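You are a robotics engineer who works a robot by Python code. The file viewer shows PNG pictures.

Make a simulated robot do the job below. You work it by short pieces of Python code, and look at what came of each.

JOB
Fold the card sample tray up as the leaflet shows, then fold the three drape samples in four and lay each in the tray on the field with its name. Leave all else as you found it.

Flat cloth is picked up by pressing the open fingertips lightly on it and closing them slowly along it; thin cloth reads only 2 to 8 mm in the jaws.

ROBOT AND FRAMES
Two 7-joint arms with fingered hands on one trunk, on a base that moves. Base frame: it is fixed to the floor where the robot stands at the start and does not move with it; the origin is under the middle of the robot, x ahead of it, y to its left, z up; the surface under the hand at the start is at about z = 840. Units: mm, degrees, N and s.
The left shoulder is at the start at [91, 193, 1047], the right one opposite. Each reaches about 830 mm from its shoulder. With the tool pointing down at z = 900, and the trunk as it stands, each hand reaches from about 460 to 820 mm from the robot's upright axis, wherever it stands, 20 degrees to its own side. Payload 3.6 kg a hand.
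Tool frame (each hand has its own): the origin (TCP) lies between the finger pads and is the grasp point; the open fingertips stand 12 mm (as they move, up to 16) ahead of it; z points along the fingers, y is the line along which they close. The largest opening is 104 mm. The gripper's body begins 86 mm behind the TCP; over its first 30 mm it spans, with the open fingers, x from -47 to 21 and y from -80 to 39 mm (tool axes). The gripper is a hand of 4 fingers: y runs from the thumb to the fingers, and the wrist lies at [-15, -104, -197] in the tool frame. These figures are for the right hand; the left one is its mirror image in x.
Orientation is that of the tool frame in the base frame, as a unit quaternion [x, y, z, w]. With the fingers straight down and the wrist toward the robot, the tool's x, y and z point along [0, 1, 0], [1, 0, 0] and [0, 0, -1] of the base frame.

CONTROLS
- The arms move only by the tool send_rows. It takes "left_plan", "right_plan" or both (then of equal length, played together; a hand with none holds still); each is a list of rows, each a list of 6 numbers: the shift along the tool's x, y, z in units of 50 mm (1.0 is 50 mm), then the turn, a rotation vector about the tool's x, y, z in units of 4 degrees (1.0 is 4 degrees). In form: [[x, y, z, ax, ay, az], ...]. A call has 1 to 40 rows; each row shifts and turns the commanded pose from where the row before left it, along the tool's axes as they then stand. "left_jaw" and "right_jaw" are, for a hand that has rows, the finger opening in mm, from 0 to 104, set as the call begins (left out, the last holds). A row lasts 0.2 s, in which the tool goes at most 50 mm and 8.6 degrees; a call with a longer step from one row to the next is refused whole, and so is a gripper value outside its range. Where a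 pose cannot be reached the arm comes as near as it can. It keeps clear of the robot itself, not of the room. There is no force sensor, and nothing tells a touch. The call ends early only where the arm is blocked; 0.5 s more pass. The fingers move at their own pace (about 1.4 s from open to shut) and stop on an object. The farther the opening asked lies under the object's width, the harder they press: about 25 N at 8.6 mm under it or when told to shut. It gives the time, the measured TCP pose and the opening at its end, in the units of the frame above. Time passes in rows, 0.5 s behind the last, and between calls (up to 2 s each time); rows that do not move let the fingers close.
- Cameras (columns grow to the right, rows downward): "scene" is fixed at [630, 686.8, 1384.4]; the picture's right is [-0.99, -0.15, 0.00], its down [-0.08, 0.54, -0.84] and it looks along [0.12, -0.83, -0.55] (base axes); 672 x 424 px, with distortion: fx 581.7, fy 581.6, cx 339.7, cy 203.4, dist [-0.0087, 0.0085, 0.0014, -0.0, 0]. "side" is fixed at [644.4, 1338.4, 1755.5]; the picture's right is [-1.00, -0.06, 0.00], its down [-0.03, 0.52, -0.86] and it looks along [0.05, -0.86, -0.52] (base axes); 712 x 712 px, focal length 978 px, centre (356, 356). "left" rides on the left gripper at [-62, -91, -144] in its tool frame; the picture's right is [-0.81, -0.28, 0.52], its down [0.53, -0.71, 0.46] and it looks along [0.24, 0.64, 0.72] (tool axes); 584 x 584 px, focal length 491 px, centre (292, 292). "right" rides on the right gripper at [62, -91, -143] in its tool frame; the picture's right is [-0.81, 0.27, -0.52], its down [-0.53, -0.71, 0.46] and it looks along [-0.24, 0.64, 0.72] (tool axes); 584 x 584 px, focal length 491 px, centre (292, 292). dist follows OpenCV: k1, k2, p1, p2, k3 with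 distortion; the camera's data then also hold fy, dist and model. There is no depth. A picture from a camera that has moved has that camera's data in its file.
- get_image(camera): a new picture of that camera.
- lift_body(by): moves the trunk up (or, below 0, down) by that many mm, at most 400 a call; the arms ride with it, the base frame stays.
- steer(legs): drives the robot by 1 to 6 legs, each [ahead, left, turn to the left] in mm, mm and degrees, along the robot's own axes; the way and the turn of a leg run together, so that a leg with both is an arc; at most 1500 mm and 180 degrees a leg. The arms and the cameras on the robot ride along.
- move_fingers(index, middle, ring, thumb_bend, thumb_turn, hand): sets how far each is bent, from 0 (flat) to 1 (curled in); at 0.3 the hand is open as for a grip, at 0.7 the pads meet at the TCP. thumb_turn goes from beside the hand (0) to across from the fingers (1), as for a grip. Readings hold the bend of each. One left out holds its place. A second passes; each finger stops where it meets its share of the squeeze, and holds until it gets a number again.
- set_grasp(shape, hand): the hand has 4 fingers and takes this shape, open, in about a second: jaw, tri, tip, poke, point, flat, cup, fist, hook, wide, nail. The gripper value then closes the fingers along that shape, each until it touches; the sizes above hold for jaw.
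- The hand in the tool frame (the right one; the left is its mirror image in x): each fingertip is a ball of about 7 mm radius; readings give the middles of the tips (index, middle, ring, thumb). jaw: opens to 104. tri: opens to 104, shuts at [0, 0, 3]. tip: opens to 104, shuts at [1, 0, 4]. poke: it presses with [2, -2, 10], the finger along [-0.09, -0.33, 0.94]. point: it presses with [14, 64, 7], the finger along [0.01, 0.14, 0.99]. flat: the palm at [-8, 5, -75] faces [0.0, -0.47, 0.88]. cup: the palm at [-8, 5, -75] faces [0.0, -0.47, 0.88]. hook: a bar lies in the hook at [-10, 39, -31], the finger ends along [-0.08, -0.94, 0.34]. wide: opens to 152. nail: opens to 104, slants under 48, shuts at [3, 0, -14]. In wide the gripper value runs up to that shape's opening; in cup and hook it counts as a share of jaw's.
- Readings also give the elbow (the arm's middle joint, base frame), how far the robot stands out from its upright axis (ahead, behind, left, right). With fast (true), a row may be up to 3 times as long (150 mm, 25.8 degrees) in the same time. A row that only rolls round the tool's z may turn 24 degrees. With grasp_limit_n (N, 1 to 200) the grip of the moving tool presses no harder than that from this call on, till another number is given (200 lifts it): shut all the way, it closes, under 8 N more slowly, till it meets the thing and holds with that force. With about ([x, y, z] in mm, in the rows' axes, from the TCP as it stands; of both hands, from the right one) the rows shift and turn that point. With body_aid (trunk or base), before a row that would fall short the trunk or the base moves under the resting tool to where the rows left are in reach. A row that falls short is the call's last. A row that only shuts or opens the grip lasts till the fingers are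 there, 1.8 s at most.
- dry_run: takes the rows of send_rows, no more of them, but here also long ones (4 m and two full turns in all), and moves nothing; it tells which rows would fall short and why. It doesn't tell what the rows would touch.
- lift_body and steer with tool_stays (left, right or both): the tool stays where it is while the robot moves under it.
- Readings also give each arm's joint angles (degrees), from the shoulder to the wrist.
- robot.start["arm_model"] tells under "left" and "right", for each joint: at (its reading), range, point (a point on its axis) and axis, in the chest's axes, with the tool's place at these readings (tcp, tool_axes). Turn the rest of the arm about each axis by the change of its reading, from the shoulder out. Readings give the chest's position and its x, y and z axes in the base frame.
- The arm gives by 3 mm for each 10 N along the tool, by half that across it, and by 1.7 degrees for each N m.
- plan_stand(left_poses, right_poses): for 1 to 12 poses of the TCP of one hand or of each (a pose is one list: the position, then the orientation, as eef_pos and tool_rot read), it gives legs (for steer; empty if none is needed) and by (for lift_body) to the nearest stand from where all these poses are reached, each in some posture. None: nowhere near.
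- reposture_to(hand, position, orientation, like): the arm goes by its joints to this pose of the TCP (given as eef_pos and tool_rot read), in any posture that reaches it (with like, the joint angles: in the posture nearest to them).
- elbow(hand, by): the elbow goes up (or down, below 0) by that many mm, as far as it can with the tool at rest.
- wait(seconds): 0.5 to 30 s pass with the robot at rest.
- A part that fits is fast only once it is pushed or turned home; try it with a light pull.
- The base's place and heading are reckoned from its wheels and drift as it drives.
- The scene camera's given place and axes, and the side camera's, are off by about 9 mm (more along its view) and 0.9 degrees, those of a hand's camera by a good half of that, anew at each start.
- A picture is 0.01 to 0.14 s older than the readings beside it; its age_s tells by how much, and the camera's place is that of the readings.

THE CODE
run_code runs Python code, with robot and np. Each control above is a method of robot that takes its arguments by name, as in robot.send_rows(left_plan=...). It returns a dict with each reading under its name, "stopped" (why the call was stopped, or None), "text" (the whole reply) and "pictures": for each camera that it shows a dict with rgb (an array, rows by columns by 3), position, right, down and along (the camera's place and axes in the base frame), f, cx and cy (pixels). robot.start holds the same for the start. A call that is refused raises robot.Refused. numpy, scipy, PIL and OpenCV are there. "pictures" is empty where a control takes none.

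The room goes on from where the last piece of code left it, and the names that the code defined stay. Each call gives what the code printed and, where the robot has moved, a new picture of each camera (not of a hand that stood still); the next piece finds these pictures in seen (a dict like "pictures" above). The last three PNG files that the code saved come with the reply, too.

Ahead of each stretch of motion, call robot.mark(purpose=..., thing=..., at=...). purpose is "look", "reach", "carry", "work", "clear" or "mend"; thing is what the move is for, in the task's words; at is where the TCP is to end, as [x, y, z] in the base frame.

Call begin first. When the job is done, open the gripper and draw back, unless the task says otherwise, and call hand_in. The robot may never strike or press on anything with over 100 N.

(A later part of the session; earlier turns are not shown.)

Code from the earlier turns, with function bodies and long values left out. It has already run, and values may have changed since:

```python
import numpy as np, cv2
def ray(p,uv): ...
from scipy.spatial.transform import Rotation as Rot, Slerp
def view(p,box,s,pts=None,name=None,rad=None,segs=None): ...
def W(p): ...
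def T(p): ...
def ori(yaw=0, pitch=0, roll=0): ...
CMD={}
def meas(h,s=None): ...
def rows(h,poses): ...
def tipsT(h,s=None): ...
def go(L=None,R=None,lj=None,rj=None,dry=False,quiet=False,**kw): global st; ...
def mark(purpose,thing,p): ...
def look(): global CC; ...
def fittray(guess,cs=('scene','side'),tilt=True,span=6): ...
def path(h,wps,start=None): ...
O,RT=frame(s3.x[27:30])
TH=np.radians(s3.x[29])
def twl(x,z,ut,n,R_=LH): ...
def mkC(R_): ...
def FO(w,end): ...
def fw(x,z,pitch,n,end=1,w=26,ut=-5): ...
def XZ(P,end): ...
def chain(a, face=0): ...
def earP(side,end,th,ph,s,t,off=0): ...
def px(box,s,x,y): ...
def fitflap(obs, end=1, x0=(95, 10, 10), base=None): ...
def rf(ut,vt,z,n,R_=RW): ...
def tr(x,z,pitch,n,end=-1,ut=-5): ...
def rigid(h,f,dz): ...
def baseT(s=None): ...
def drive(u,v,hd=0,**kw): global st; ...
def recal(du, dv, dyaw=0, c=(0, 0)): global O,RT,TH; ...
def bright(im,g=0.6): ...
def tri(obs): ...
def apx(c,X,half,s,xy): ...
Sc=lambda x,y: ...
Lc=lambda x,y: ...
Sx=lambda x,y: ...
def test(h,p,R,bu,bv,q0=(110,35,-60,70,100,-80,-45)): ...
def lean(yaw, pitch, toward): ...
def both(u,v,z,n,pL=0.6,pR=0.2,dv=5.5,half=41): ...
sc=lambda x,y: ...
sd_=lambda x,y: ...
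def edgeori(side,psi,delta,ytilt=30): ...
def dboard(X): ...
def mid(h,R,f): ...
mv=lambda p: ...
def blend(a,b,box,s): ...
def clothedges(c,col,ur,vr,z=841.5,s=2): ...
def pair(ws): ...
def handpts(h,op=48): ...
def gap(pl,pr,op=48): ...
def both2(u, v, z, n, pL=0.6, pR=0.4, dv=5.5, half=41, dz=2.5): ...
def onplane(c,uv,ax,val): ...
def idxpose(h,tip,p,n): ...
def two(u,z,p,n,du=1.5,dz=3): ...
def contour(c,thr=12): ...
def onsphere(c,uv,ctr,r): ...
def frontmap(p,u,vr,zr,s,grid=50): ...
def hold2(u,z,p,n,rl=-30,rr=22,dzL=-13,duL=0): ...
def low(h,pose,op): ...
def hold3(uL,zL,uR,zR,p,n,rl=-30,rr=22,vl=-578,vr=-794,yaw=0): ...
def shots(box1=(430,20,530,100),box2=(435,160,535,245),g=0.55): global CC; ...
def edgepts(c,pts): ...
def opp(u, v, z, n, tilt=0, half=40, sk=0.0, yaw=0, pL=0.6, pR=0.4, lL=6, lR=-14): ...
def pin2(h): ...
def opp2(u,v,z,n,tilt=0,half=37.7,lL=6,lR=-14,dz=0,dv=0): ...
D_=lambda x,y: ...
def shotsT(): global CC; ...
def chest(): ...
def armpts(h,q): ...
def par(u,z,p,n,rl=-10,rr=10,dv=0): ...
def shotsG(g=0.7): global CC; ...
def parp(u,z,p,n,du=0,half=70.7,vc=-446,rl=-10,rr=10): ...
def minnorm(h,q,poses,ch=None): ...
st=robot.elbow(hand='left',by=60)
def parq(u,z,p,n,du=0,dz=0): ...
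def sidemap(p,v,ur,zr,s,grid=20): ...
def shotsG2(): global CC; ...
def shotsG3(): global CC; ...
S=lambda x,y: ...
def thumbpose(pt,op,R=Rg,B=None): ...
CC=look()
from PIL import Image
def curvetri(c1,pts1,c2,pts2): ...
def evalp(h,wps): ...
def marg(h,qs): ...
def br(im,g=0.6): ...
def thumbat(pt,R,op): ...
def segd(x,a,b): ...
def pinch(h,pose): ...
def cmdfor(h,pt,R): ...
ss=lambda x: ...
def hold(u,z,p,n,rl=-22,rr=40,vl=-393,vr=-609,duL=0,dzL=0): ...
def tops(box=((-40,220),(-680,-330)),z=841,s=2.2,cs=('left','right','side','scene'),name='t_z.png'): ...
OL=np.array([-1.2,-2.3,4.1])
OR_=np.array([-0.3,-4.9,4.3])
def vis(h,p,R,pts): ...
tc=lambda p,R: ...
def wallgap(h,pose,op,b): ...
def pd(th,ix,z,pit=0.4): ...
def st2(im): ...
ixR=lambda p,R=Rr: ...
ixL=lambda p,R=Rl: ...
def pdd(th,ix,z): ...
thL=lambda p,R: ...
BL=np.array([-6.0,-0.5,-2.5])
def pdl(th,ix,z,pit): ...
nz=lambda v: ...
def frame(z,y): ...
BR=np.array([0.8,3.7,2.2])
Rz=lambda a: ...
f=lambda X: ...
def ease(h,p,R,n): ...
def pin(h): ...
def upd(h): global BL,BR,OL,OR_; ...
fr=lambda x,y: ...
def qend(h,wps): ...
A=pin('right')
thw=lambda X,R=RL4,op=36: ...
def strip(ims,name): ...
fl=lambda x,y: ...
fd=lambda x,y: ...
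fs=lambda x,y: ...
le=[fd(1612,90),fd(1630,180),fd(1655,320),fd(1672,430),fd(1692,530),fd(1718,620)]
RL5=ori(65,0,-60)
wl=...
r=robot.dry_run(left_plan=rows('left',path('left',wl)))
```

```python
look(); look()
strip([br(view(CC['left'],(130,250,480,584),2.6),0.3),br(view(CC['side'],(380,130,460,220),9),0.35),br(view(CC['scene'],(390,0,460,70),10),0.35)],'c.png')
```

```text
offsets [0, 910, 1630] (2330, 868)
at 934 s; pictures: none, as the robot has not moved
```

View /workdir/runs/start0/c.png

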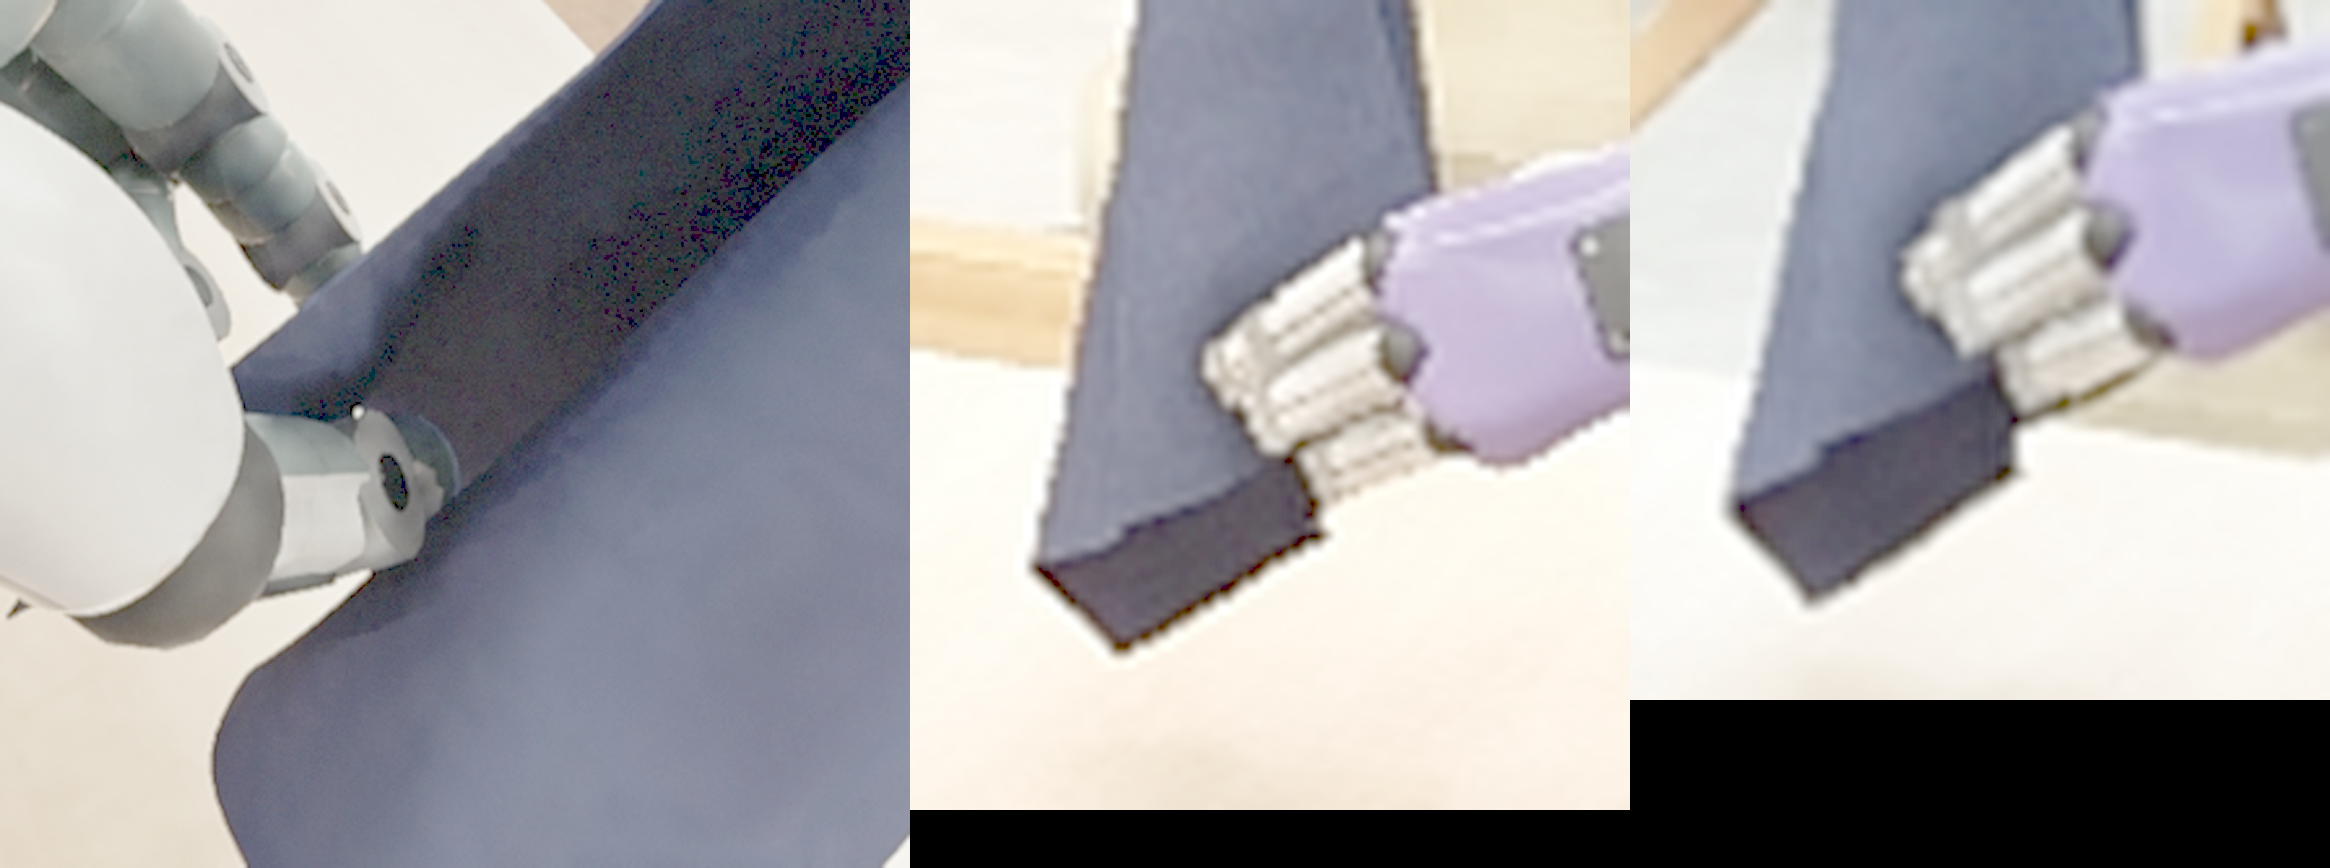

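```python
fl=lambda x,y:(130+x/2.6-0.5,250+y/2.6-0.5)
fd=lambda x,y:(380+(x-910)/9-0.5,130+y/9-0.5)
A=pin('right'); print(A,tipsT('left')[[0,3]].round(1),st['left_opening'])
for r in (224,226,228): print(onsphere('left',fl(8,617),A,r))
le=[fd(1385,0),fd(1412,100),fd(1435,190),fd(1455,290)]
curvetri('left',[fl(660,0),fl(520,110),fl(370,252),fl(235,368)],'side',le)
for v in (-575,-565,-555): print(v,[onplane('side',fd(*xy),1,v) for xy in ((1290,457),(1200,500),(1120,530))])
p,R=meas('left'); print('ray to corner in tool frame'); d=ray(CC['left'],np.array(fl(8,617))); d/=np.linalg.norm(d)
for t in (150,160,170,180,190): X=CC['left']['position']+t*d; print(X.round(),(R.T@(X-p)).round(),round(np.linalg.norm(X-A)))
```

```text
[ 236.08378213 -595.28846307 1184.66973415] [[ 219.  -552.9  976. ]
 [ 208.4 -573.4  975.1]] 12.9
[ 154. -569.  978.]
[ 155. -568.  975.]
[ 156. -567.  973.]
(383.3461538461538, 249.5) [ 193.  -571.3 1056.7] 0.2 0.32 137
(329.5, 291.8076923076923) [ 187.1 -568.9 1042.1] 0.5 0.96 153
(271.80769230769226, 346.4230769230769) [ 180.5 -567.5 1022.9] 0.1 1.86 173
(219.8846153846154, 391.03846153846155) [ 174.5 -564.9 1003.7] 0.4 2.7 194
-575 [array([ 217.6, -575. ,  942.8]), array([ 241.3, -575. ,  927.9]), array([ 262.8, -575. ,  916.6])]
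-565 [array([ 214.1, -565. ,  946.9]), array([ 237.7, -565. ,  932. ]), array([ 259. , -565. ,  920.8])]
-555 [array([ 210.6, -555. ,  950.9]), array([ 234.1, -555. ,  936.1]), array([ 255.3, -555. ,  925. ])]
ray to corner in tool frame
[ 157. -567.  972.] [ 27. -29. -39.] 229
[ 161. -565.  963.] [ 33. -25. -33.] 236
[ 165. -562.  954.] [ 39. -21. -26.] 243
[ 169. -559.  946.] [ 46. -17. -20.] 251
[ 173. -557.  937.] [ 52. -13. -13.] 259
at 934 s; pictures: none, as the robot has not moved
```

```python
upd('left')
wl=[(thw((178,-577,978),RL5,22),RL5,4)]
evalp('left',wl)
r=robot.dry_run(left_plan=rows('left',path('left',wl))); print(r['text'].split('\n')[0])
if r['text'].startswith('every'):
    go(L=wl,lj=22); print(T(st['left_elbow']))
```

```text
left q end [ 121.   -4.  -81.   87.   17. -108.  159.] min/max q6 -108 -104 elbow [ -42. -295. 1026.] min elbow z 1026.0
every row is in reach
t 935.6 stopped None
left pos [ 185.  -559.3  979.6] err [-6.1  1.6 -2.2] rot err [ 0.1 -0.7  0.1] open 22.1 q [123.4, -3.0, -84.7, 89.2, 20.1, -108.8, 163.0]
   tips [[196.0, -544.7, 977.6], [142.3, -544.0, 996.6], [127.1, -540.8, 984.5], [179.7, -576.4, 977.0]] tool [[0.0, 17.8, 4.4], [7.4, -4.0, -47.7], [25.3, -7.6, -54.9], [1.0, -17.8, 3.3]]
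>> left joints allow a turn about the tool's z of: [170.0, -30.0]
[ -34.85667089 -291.64756439 1035.        ]
at 936 s; pictures: scene, left, side
```

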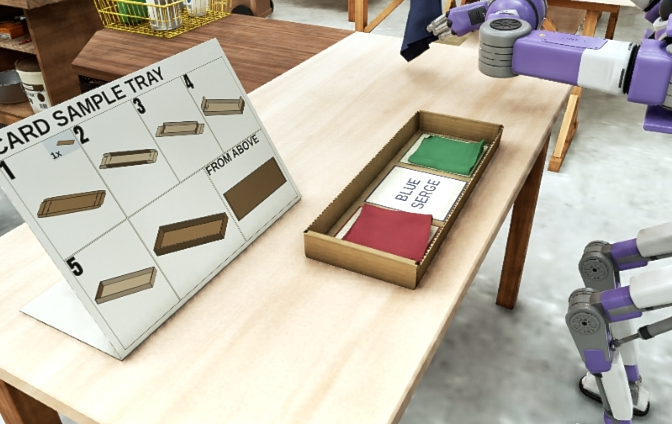

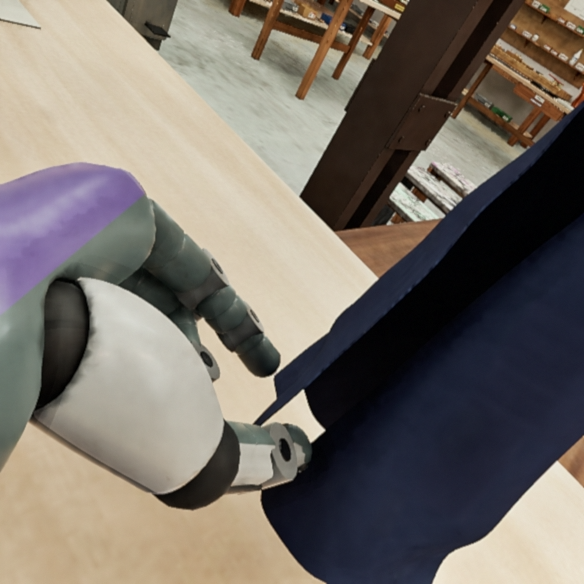

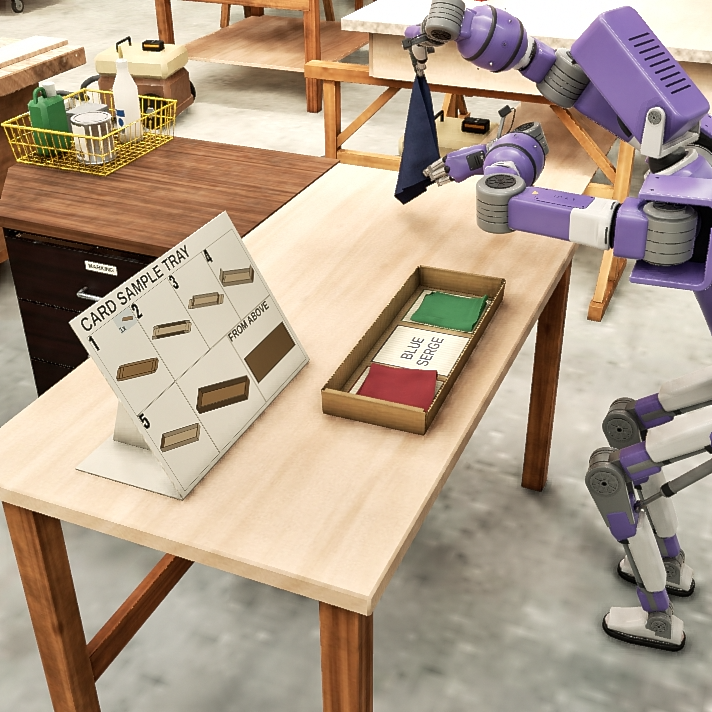

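```python
look(); look()
strip([br(view(CC['left'],(130,250,480,584),2.6),0.3),br(view(CC['side'],(380,130,460,220),9),0.35),br(view(CC['scene'],(390,0,460,70),10),0.35)],'c.png')
```

```text
offsets [0, 910, 1630] (2330, 868)
at 937 s; pictures: none, as the robot has not moved
```

View /workdir/runs/start0/c.png

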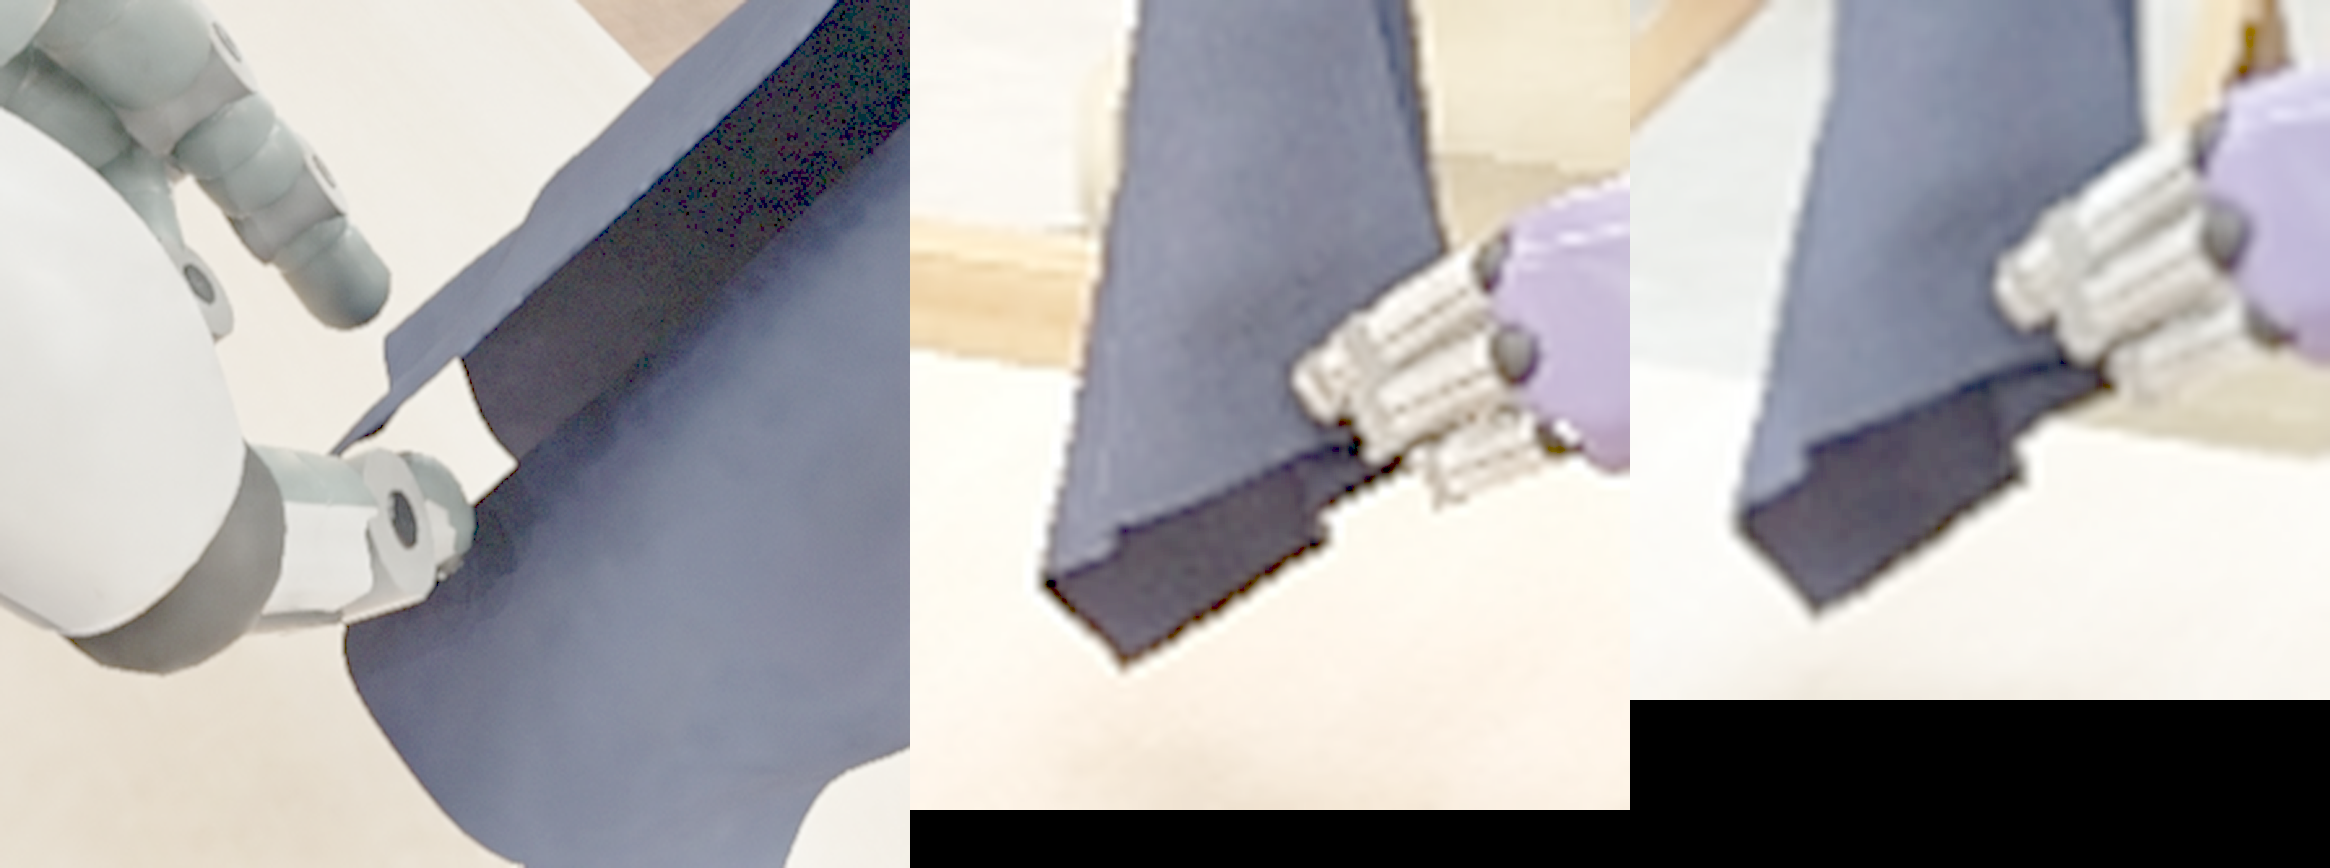

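```python
fs=lambda x,y:(390+(x-1630)/10-0.5,y/10-0.5)
le=[fd(1378,0),fd(1405,100),fd(1430,190),fd(1445,245),fd(1470,340)]
E=curvetri('left',[fl(838,0),fl(740,110),fl(620,215),fl(530,297),fl(460,357),fl(400,405),fl(335,452)],'side',le)
print('corner by sphere',[onsphere('left',fl(330,455),A,r) for r in (222,226)])
for v in (-565,-555): print(v,[onplane('side',fd(*xy),1,v) for xy in ((1350,425),(1280,452),(1200,497),(1115,530))],[onplane('scene',fs(*xy),1,v) for xy in ((2060,352),(1970,378))])
print('hem in left cam',[onplane('left',fl(*xy),2,z) for xy,z in (((388,392),962),((386,340),950))])
print(tipsT('left')[[0,3]].round(1))
```

```text
(451.8076923076923, 249.5) [ 197.2 -574.3 1059.7] 0.1 0.14 133
(414.1153846153846, 291.8076923076923) [ 192.7 -575.  1045. ] 0.2 0.74 148
(367.96153846153845, 332.1923076923077) [ 186.6 -573.7 1028.3] 0.2 1.5 165
(333.3461538461538, 363.7307692307692) [ 181.6 -572.9 1014.5] 0.3 2.24 180
(306.4230769230769, 386.80769230769226) [ 177.6 -572.  1003.7] 0.1 3.04 192
(283.3461538461538, 405.2692307692308) [ 174.1 -570.9  994.2] 0.1 3.46 202
(258.3461538461538, 423.3461538461538) [ 170.1 -569.3  984.1] 0.2 3.92 213
corner by sphere [array([ 179., -566.,  972.]), array([ 183., -564.,  967.])]
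-565 [array([ 198.5, -565. ,  957.5]), array([ 216.8, -565. ,  947.8]), array([ 237.7, -565. ,  932.8]), array([ 260.4, -565. ,  920.6])] [array([ 195.3, -565. ,  955.1]), array([ 218.3, -565. ,  945.5])]
-555 [array([ 195.1, -555. ,  961.5]), array([ 213.2, -555. ,  951.8]), array([ 234.1, -555. ,  936.9]), array([ 256.6, -555. ,  924.8])] [array([ 191.9, -555. ,  958.2]), array([ 214.6, -555. ,  948.7])]
hem in left cam [array([ 203.8, -558.3,  962. ]), array([ 222.1, -545.8,  950. ])]
[[ 196.  -544.7  977.6]
 [ 179.7 -576.4  977. ]]
at 937 s; pictures: none, as the robot has not moved
```

```python
p0=CMD['left'][0].copy()
go(L=[(p0+[-1,-4,2.5],None,1),(None,None,6)],lj=0,grasp_limit_n=5)
look()
strip([br(view(CC['left'],(130,250,480,584),2.6),0.3),br(view(CC['side'],(380,130,460,220),9),0.35)],'d.png')
```

```text
t 938.8 stopped None
left pos [ 183.2 -563.   981.8] err [-6.9  1.9 -2.5] rot err [ 0.1 -0.7 -0.1] open 0.2 q [123.5, -3.6, -84.4, 88.7, 20.2, -109.0, 162.8]
   tips [[191.1, -559.0, 981.3], [138.6, -546.5, 999.5], [124.6, -543.4, 988.2], [183.0, -571.1, 978.9]] tool [[-2.2, 7.0, 5.1], [7.8, -3.8, -50.0], [24.5, -7.0, -56.6], [0.9, -7.4, 4.3]]
>> left joints allow a turn about the tool's z of: [170.0, -30.0]
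offsets [0, 910] (1630, 868)
at 939 s; pictures: scene, left, side, d.png
```

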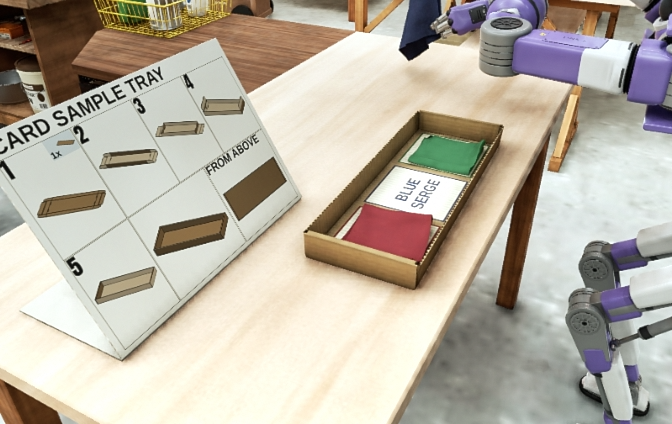

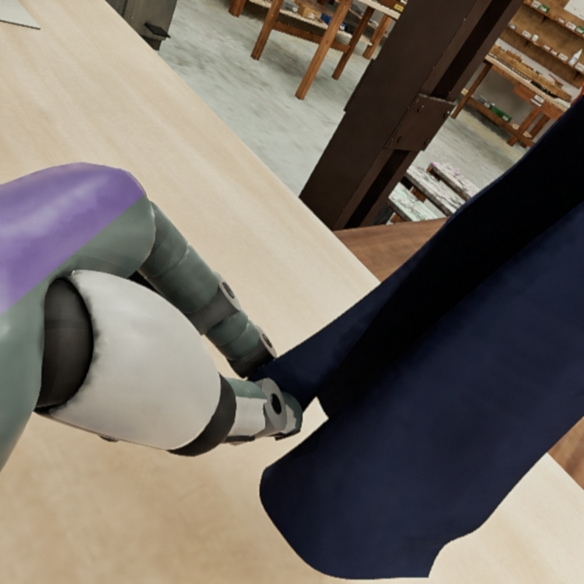

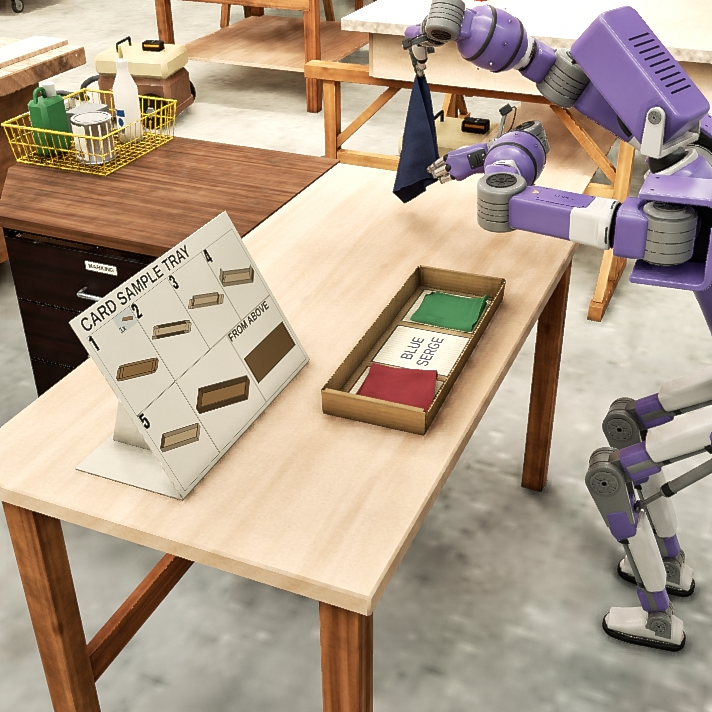

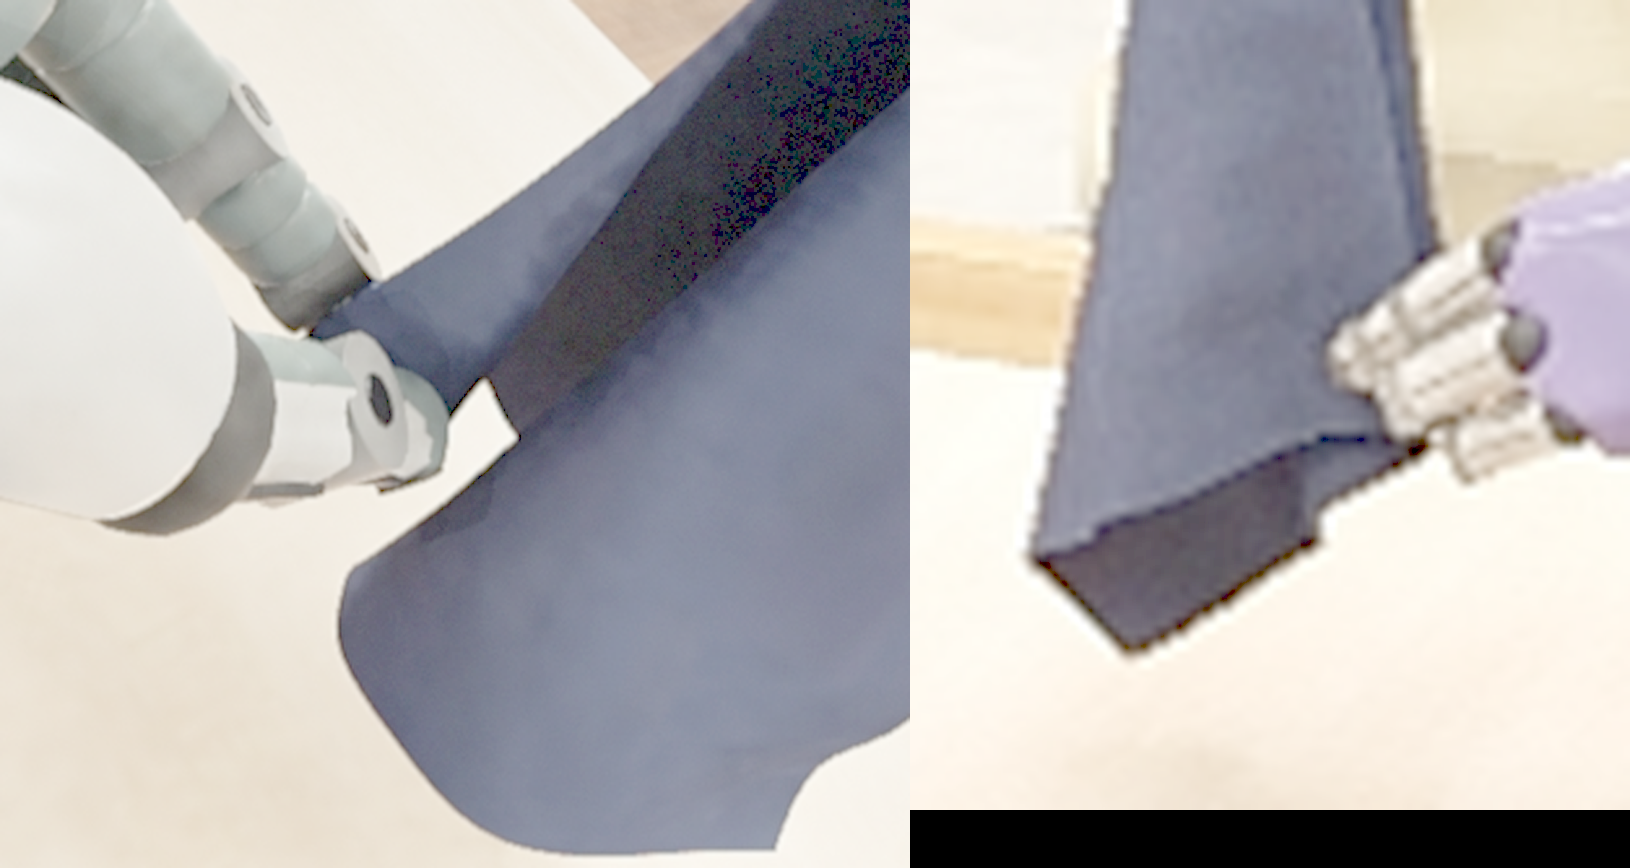

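View /workdir/runs/start0/d.png

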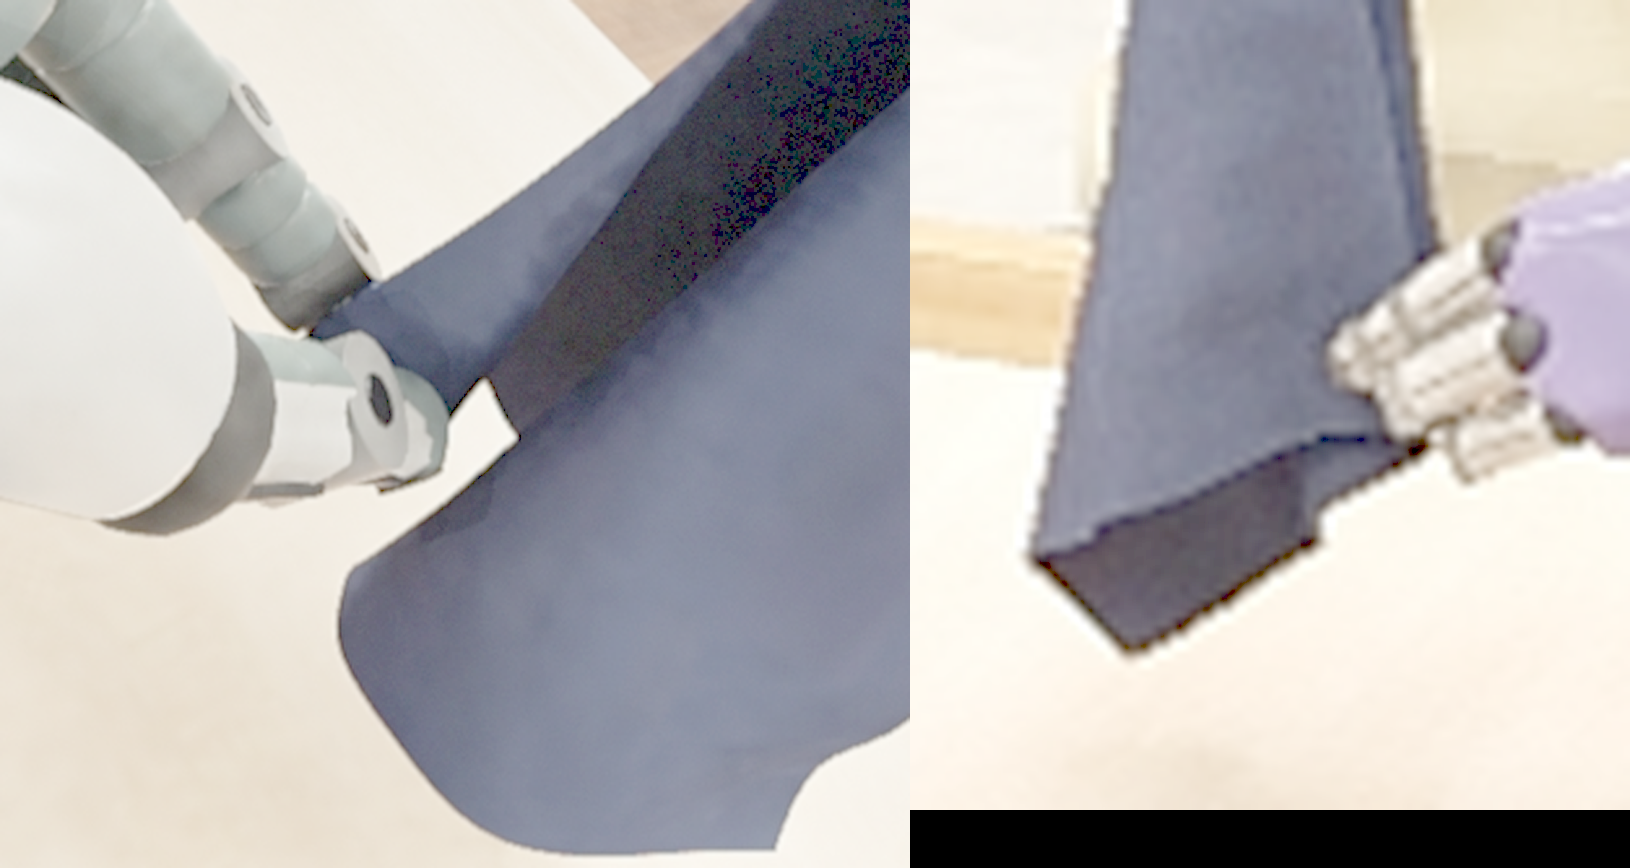

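```python
upd('left');upd('right'); print(BL,OL,BR,OR_)
a0,b0=pin('left'),pin('right'); print(np.linalg.norm(a0-b0))
RLe,RRe=ori(0,-8,-22),ori(0,-8,40)
a1,b1=np.array([180,-397,1095.]),np.array([180,-603,1095.])
n=16; s=np.arange(1,n+1)/n; s=s*s*(3-2*s)*0.7+0.3*s
d0,d1=a0-b0,a1-b1; om=np.arccos(nz(d0)@nz(d1))
SL=Slerp([0,1],Rot.from_matrix([CMD['left'][1],RLe])); SR=Slerp([0,1],Rot.from_matrix([CMD['right'][1],RRe]))
PL=[];PR=[]
for k in s:
    d=(np.sin((1-k)*om)*nz(d0)+np.sin(k*om)*nz(d1))/np.sin(om)*(np.linalg.norm(d0)*(1-min(1,4*k))+204*min(1,4*k))
    c=(a0+b0)/2*(1-k)+(a1+b1)/2*k+[0,0,12*np.sin(np.pi*k)]
    Rl,Rr=SL(k).as_matrix(),SR(k).as_matrix()
    PL.append((cmdfor('left',c+d/2,Rl),Rl)); PR.append((cmdfor('right',c-d/2,Rr),Rr))
for h,P in(('left',PL),('right',PR)):
    q=minnorm(h,st[h+'_joint angles'],P); print(h,np.round(q[-1]),[round(armpts(h,x)[0][3][2]) for x in q])
r=go(L=PL,R=PR,dry=True)
```

```text
[-6.94133905  1.86541596 -2.51164797] [-0.65 -0.2   4.7 ] [2.20485208 7.34009342 0.44495839] [ 0.05 -0.4   4.15]
212.6538921761736
left [141.  33. -72.  89.  75. -76.  64.] [1043, 1046, 1052, 1058, 1066, 1074, 1081, 1089, 1096, 1102, 1108, 1114, 1119, 1123, 1126, 1129]
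right [120.  52. -47.  92.  87. -70.  48.] [1201, 1202, 1200, 1197, 1190, 1181, 1169, 1154, 1137, 1119, 1102, 1086, 1071, 1059, 1050, 1045]
left rows 16 max step [18.7  6.1]
right rows 16 max step [12.1  6.6]
every row is in reach
left fingertips at the last pose, as now bent (base frame): [[665.0, -610.0, 1096.0], [658.0, -575.0, 1146.0], [661.0, -557.0, 1146.0], [653.0, -605.0, 1095.0]]
right fingertips at the last pose, as now bent (base frame): [[594.0, -799.0, 1096.0], [565.0, -841.0, 1137.0], [558.0, -856.0, 1132.0], [581.0, -798.0, 1095.0]]
at 939 s; pictures: scene, side
```

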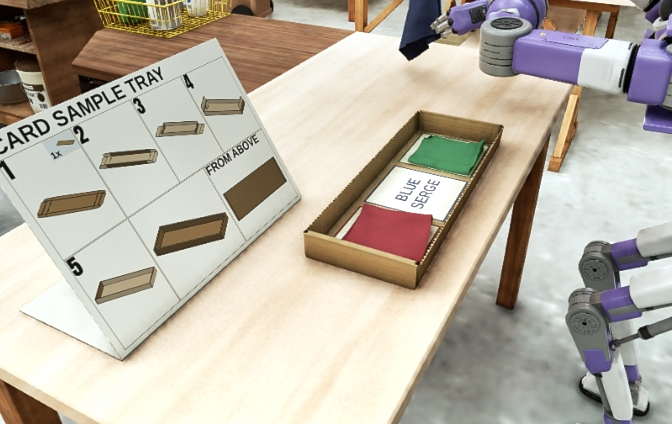

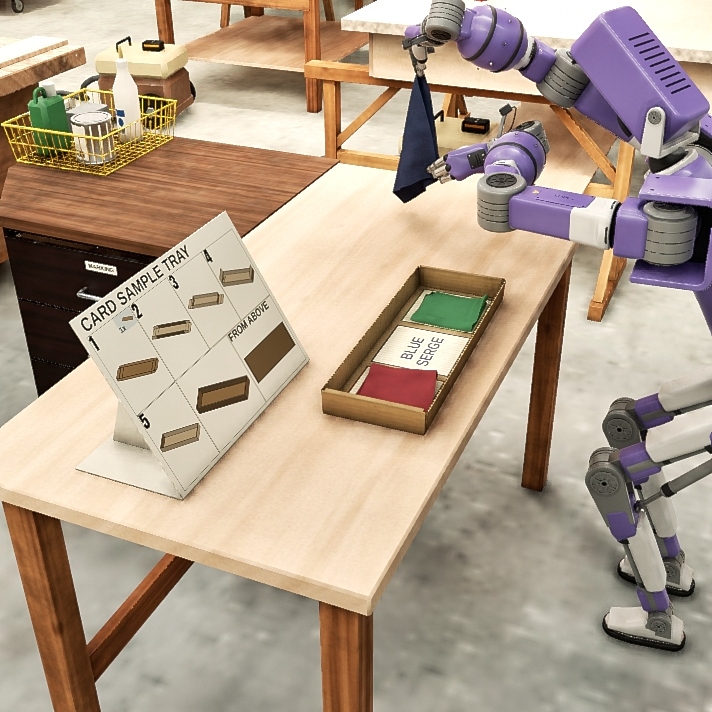

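```python
mark('mend','blue drape sample',(180,-500,1095))
go(L=PL,R=PR,grasp_limit_n=5)
upd('left');upd('right'); print(pin('left').round(1),pin('right').round(1),np.linalg.norm(pin('left')-pin('right')))
```

```text
t 942.9 stopped None
left pos [ 181.3 -396.1 1100.5] err [-5.3  1.4 -1.1] rot err [-0.3 -0.4 -0.1] open 0.2 q [140.8, 34.5, -71.6, 92.1, 74.5, -75.9, 65.9]
   tips [[188.9, -398.5, 1097.4], [170.7, -367.5, 1149.5], [169.2, -349.1, 1149.1], [176.3, -397.6, 1095.7]] tool [[-0.6, 7.1, 4.8], [7.5, -3.4, -57.1], [24.6, -4.9, -63.9], [0.2, -5.7, 4.3]]
right pos [ 178.6 -605.3 1098.8] err [0.8 6.8 1.1] rot err [0.5 0.5 0.3] open 0.2 q [119.8, 51.1, -46.7, 91.7, 86.6, -70.4, 49.2]
   tips [[184.0, -601.9, 1098.2], [170.6, -649.8, 1135.7], [171.4, -665.9, 1131.0], [171.6, -603.9, 1093.9]] tool [[1.7, 5.3, 3.2], [-9.4, -3.3, -57.6], [-24.7, -3.2, -64.4], [-1.5, -7.6, 3.9]]
>> left joints allow a turn about the tool's z of: [110.0, -100.0]
>> right joints allow a turn about the tool's z of: [110.0, -100.0]
[ 182.6 -398.  1096.5] [ 177.8 -602.9 1096. ] 204.89400312138832
at 943 s; pictures: scene, right, left, side
```

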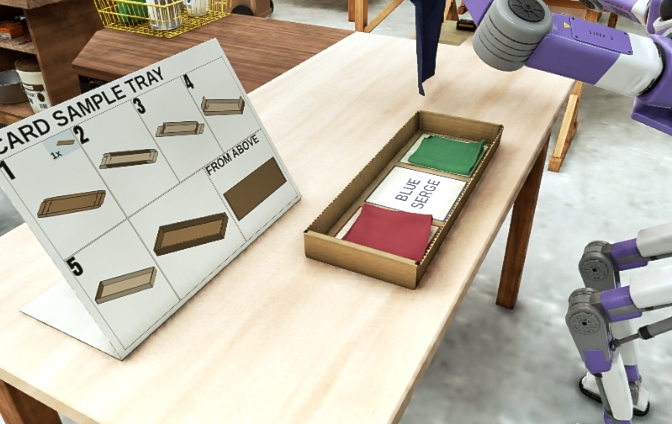

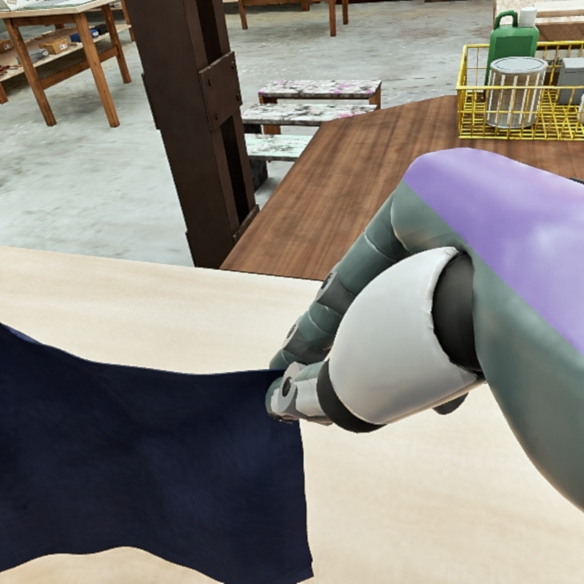

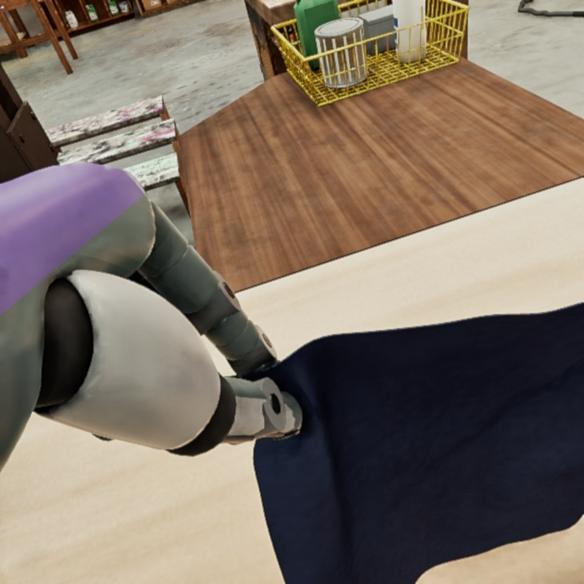

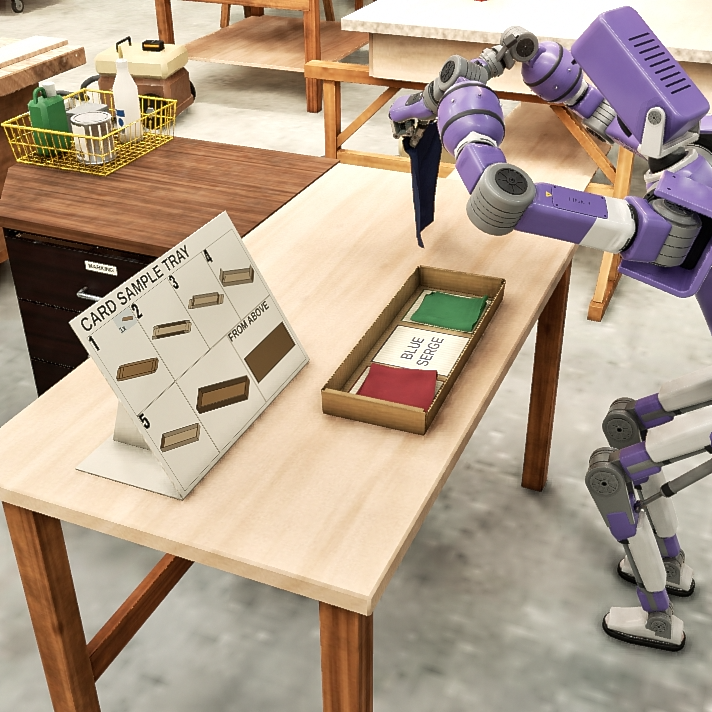

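```python
look(); look()
strip([br(view(CC['left'],(200,280,584,584),2.2),0.3),br(view(CC['right'],(0,280,384,584),2.2),0.3),br(view(CC['side'],(385,120,465,260),5),0.35),br(view(CC['scene'],(400,0,460,110),6),0.35)],'c.png')
print(O,np.degrees(TH),baseT())
print(fittray((17,-29,1.1),cs=('scene','side'),tilt=False))
```

```text
offsets [0, 844, 1688, 2088] (2448, 700)
[ 626.29750721 -171.41123803    0.        ] -20.064192776408188 (array([-441.94744423, -438.31045083]), np.float64(-0.03580722359181365))
(array([ 17.19, -31.03,   1.73]), np.float64(-14.7))
at 944 s; pictures: none, as the robot has not moved
```

View /workdir/runs/start0/c.png

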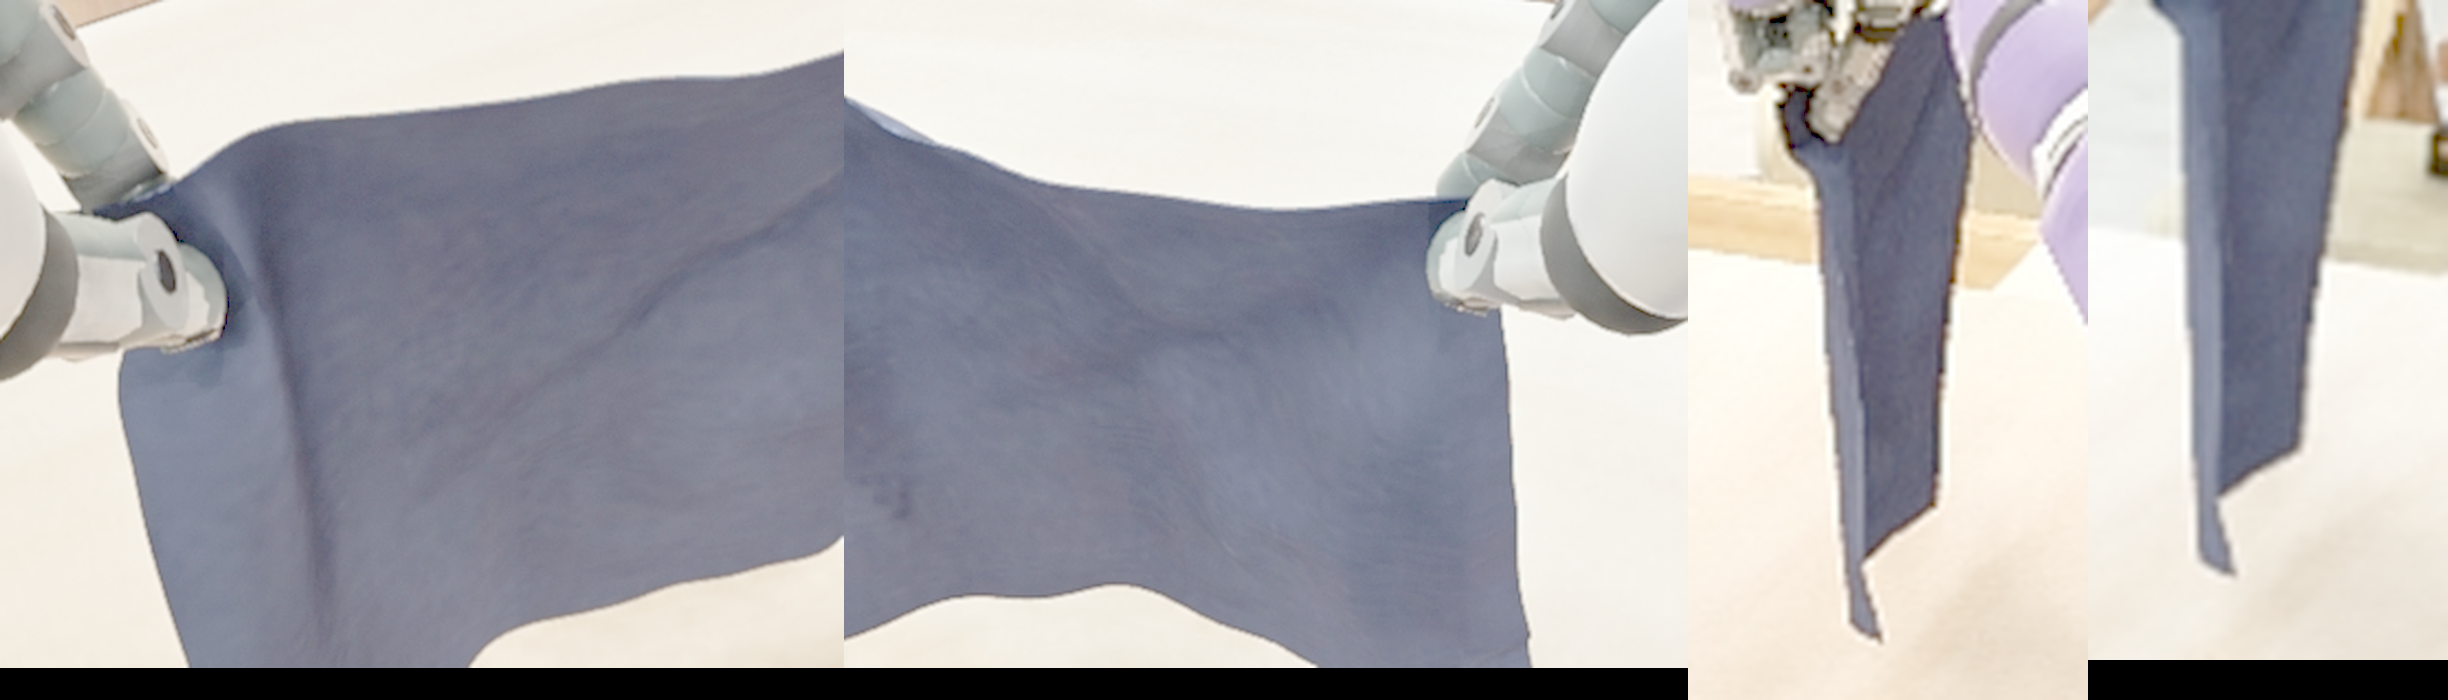

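```python
H=lambda u,z,p,n,**k:hold(u,z,p,n,**{**dict(rl=-12,rr=35,vl=-394.5,vr=-606),**k})
W_=[H(176,1077,-8,3),H(150,1058,-8,3),H(118,1030,-8,3),H(86,997,-8,3),H(54,964,-8,3)]
wl=[w[0] for w in W_]; wr=[w[1] for w in W_]
evalp('left',wl);evalp('right',wr)
mark('work','blue drape sample, first fold',(54,-500,964))
go(L=wl,R=wr)
print(pin('left').round(1),pin('right').round(1),np.linalg.norm(pin('left')-pin('right')))
look(); tops(box=((-10,230),(-660,-340)),z=841,s=2.4,name='c.png')
```

```text
left q end [135.  43. -80. 129.  62. -85.  90.] min/max q6 -85 -78 elbow [-107.  -56. 1093.] min elbow z 1093.0
right q end [ 98.  79. -48. 130.  79. -52.  63.] min/max q6 -71 -52 elbow [-272. -934. 1026.] min elbow z 1021.0
t 947.5 stopped None
left pos [  52.  -393.1  965.8] err [-5.9  1.6 -3.6] rot err [-0.1 -0.5 -0. ] open 0.2 q [135.5, 43.4, -80.6, 131.5, 60.9, -85.3, 92.1]
   tips [[59.7, -394.7, 962.3], [40.6, -373.8, 1018.9], [38.7, -355.6, 1021.7], [47.0, -393.8, 960.8]] tool [[-0.6, 7.1, 4.8], [7.5, -3.4, -57.1], [24.6, -4.9, -63.9], [0.2, -5.7, 4.3]]
right pos [  53.1 -608.5  966.2] err [-0.8  6.4  0.3] rot err [0.3 0.5 0.6] open 0.2 q [97.1, 77.6, -46.1, 129.9, 79.3, -52.8, 63.5]
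   tips [[58.5, -605.2, 965.3], [44.8, -649.6, 1007.0], [45.5, -666.0, 1003.7], [46.1, -607.5, 961.2]] tool [[1.7, 5.3, 3.2], [-9.4, -3.3, -57.6], [-24.7, -3.2, -64.4], [-1.5, -7.6, 3.9]]
>> left joints allow a turn about the tool's z of: [240.0, -110.0]
>> right joints allow a turn about the tool's z of: [120.0, -210.0]
[  53.4 -394.3  961.5] [  52.3 -606.4  963.2] 212.1398019647368
at 948 s; pictures: scene, right, left, side, c.png
```

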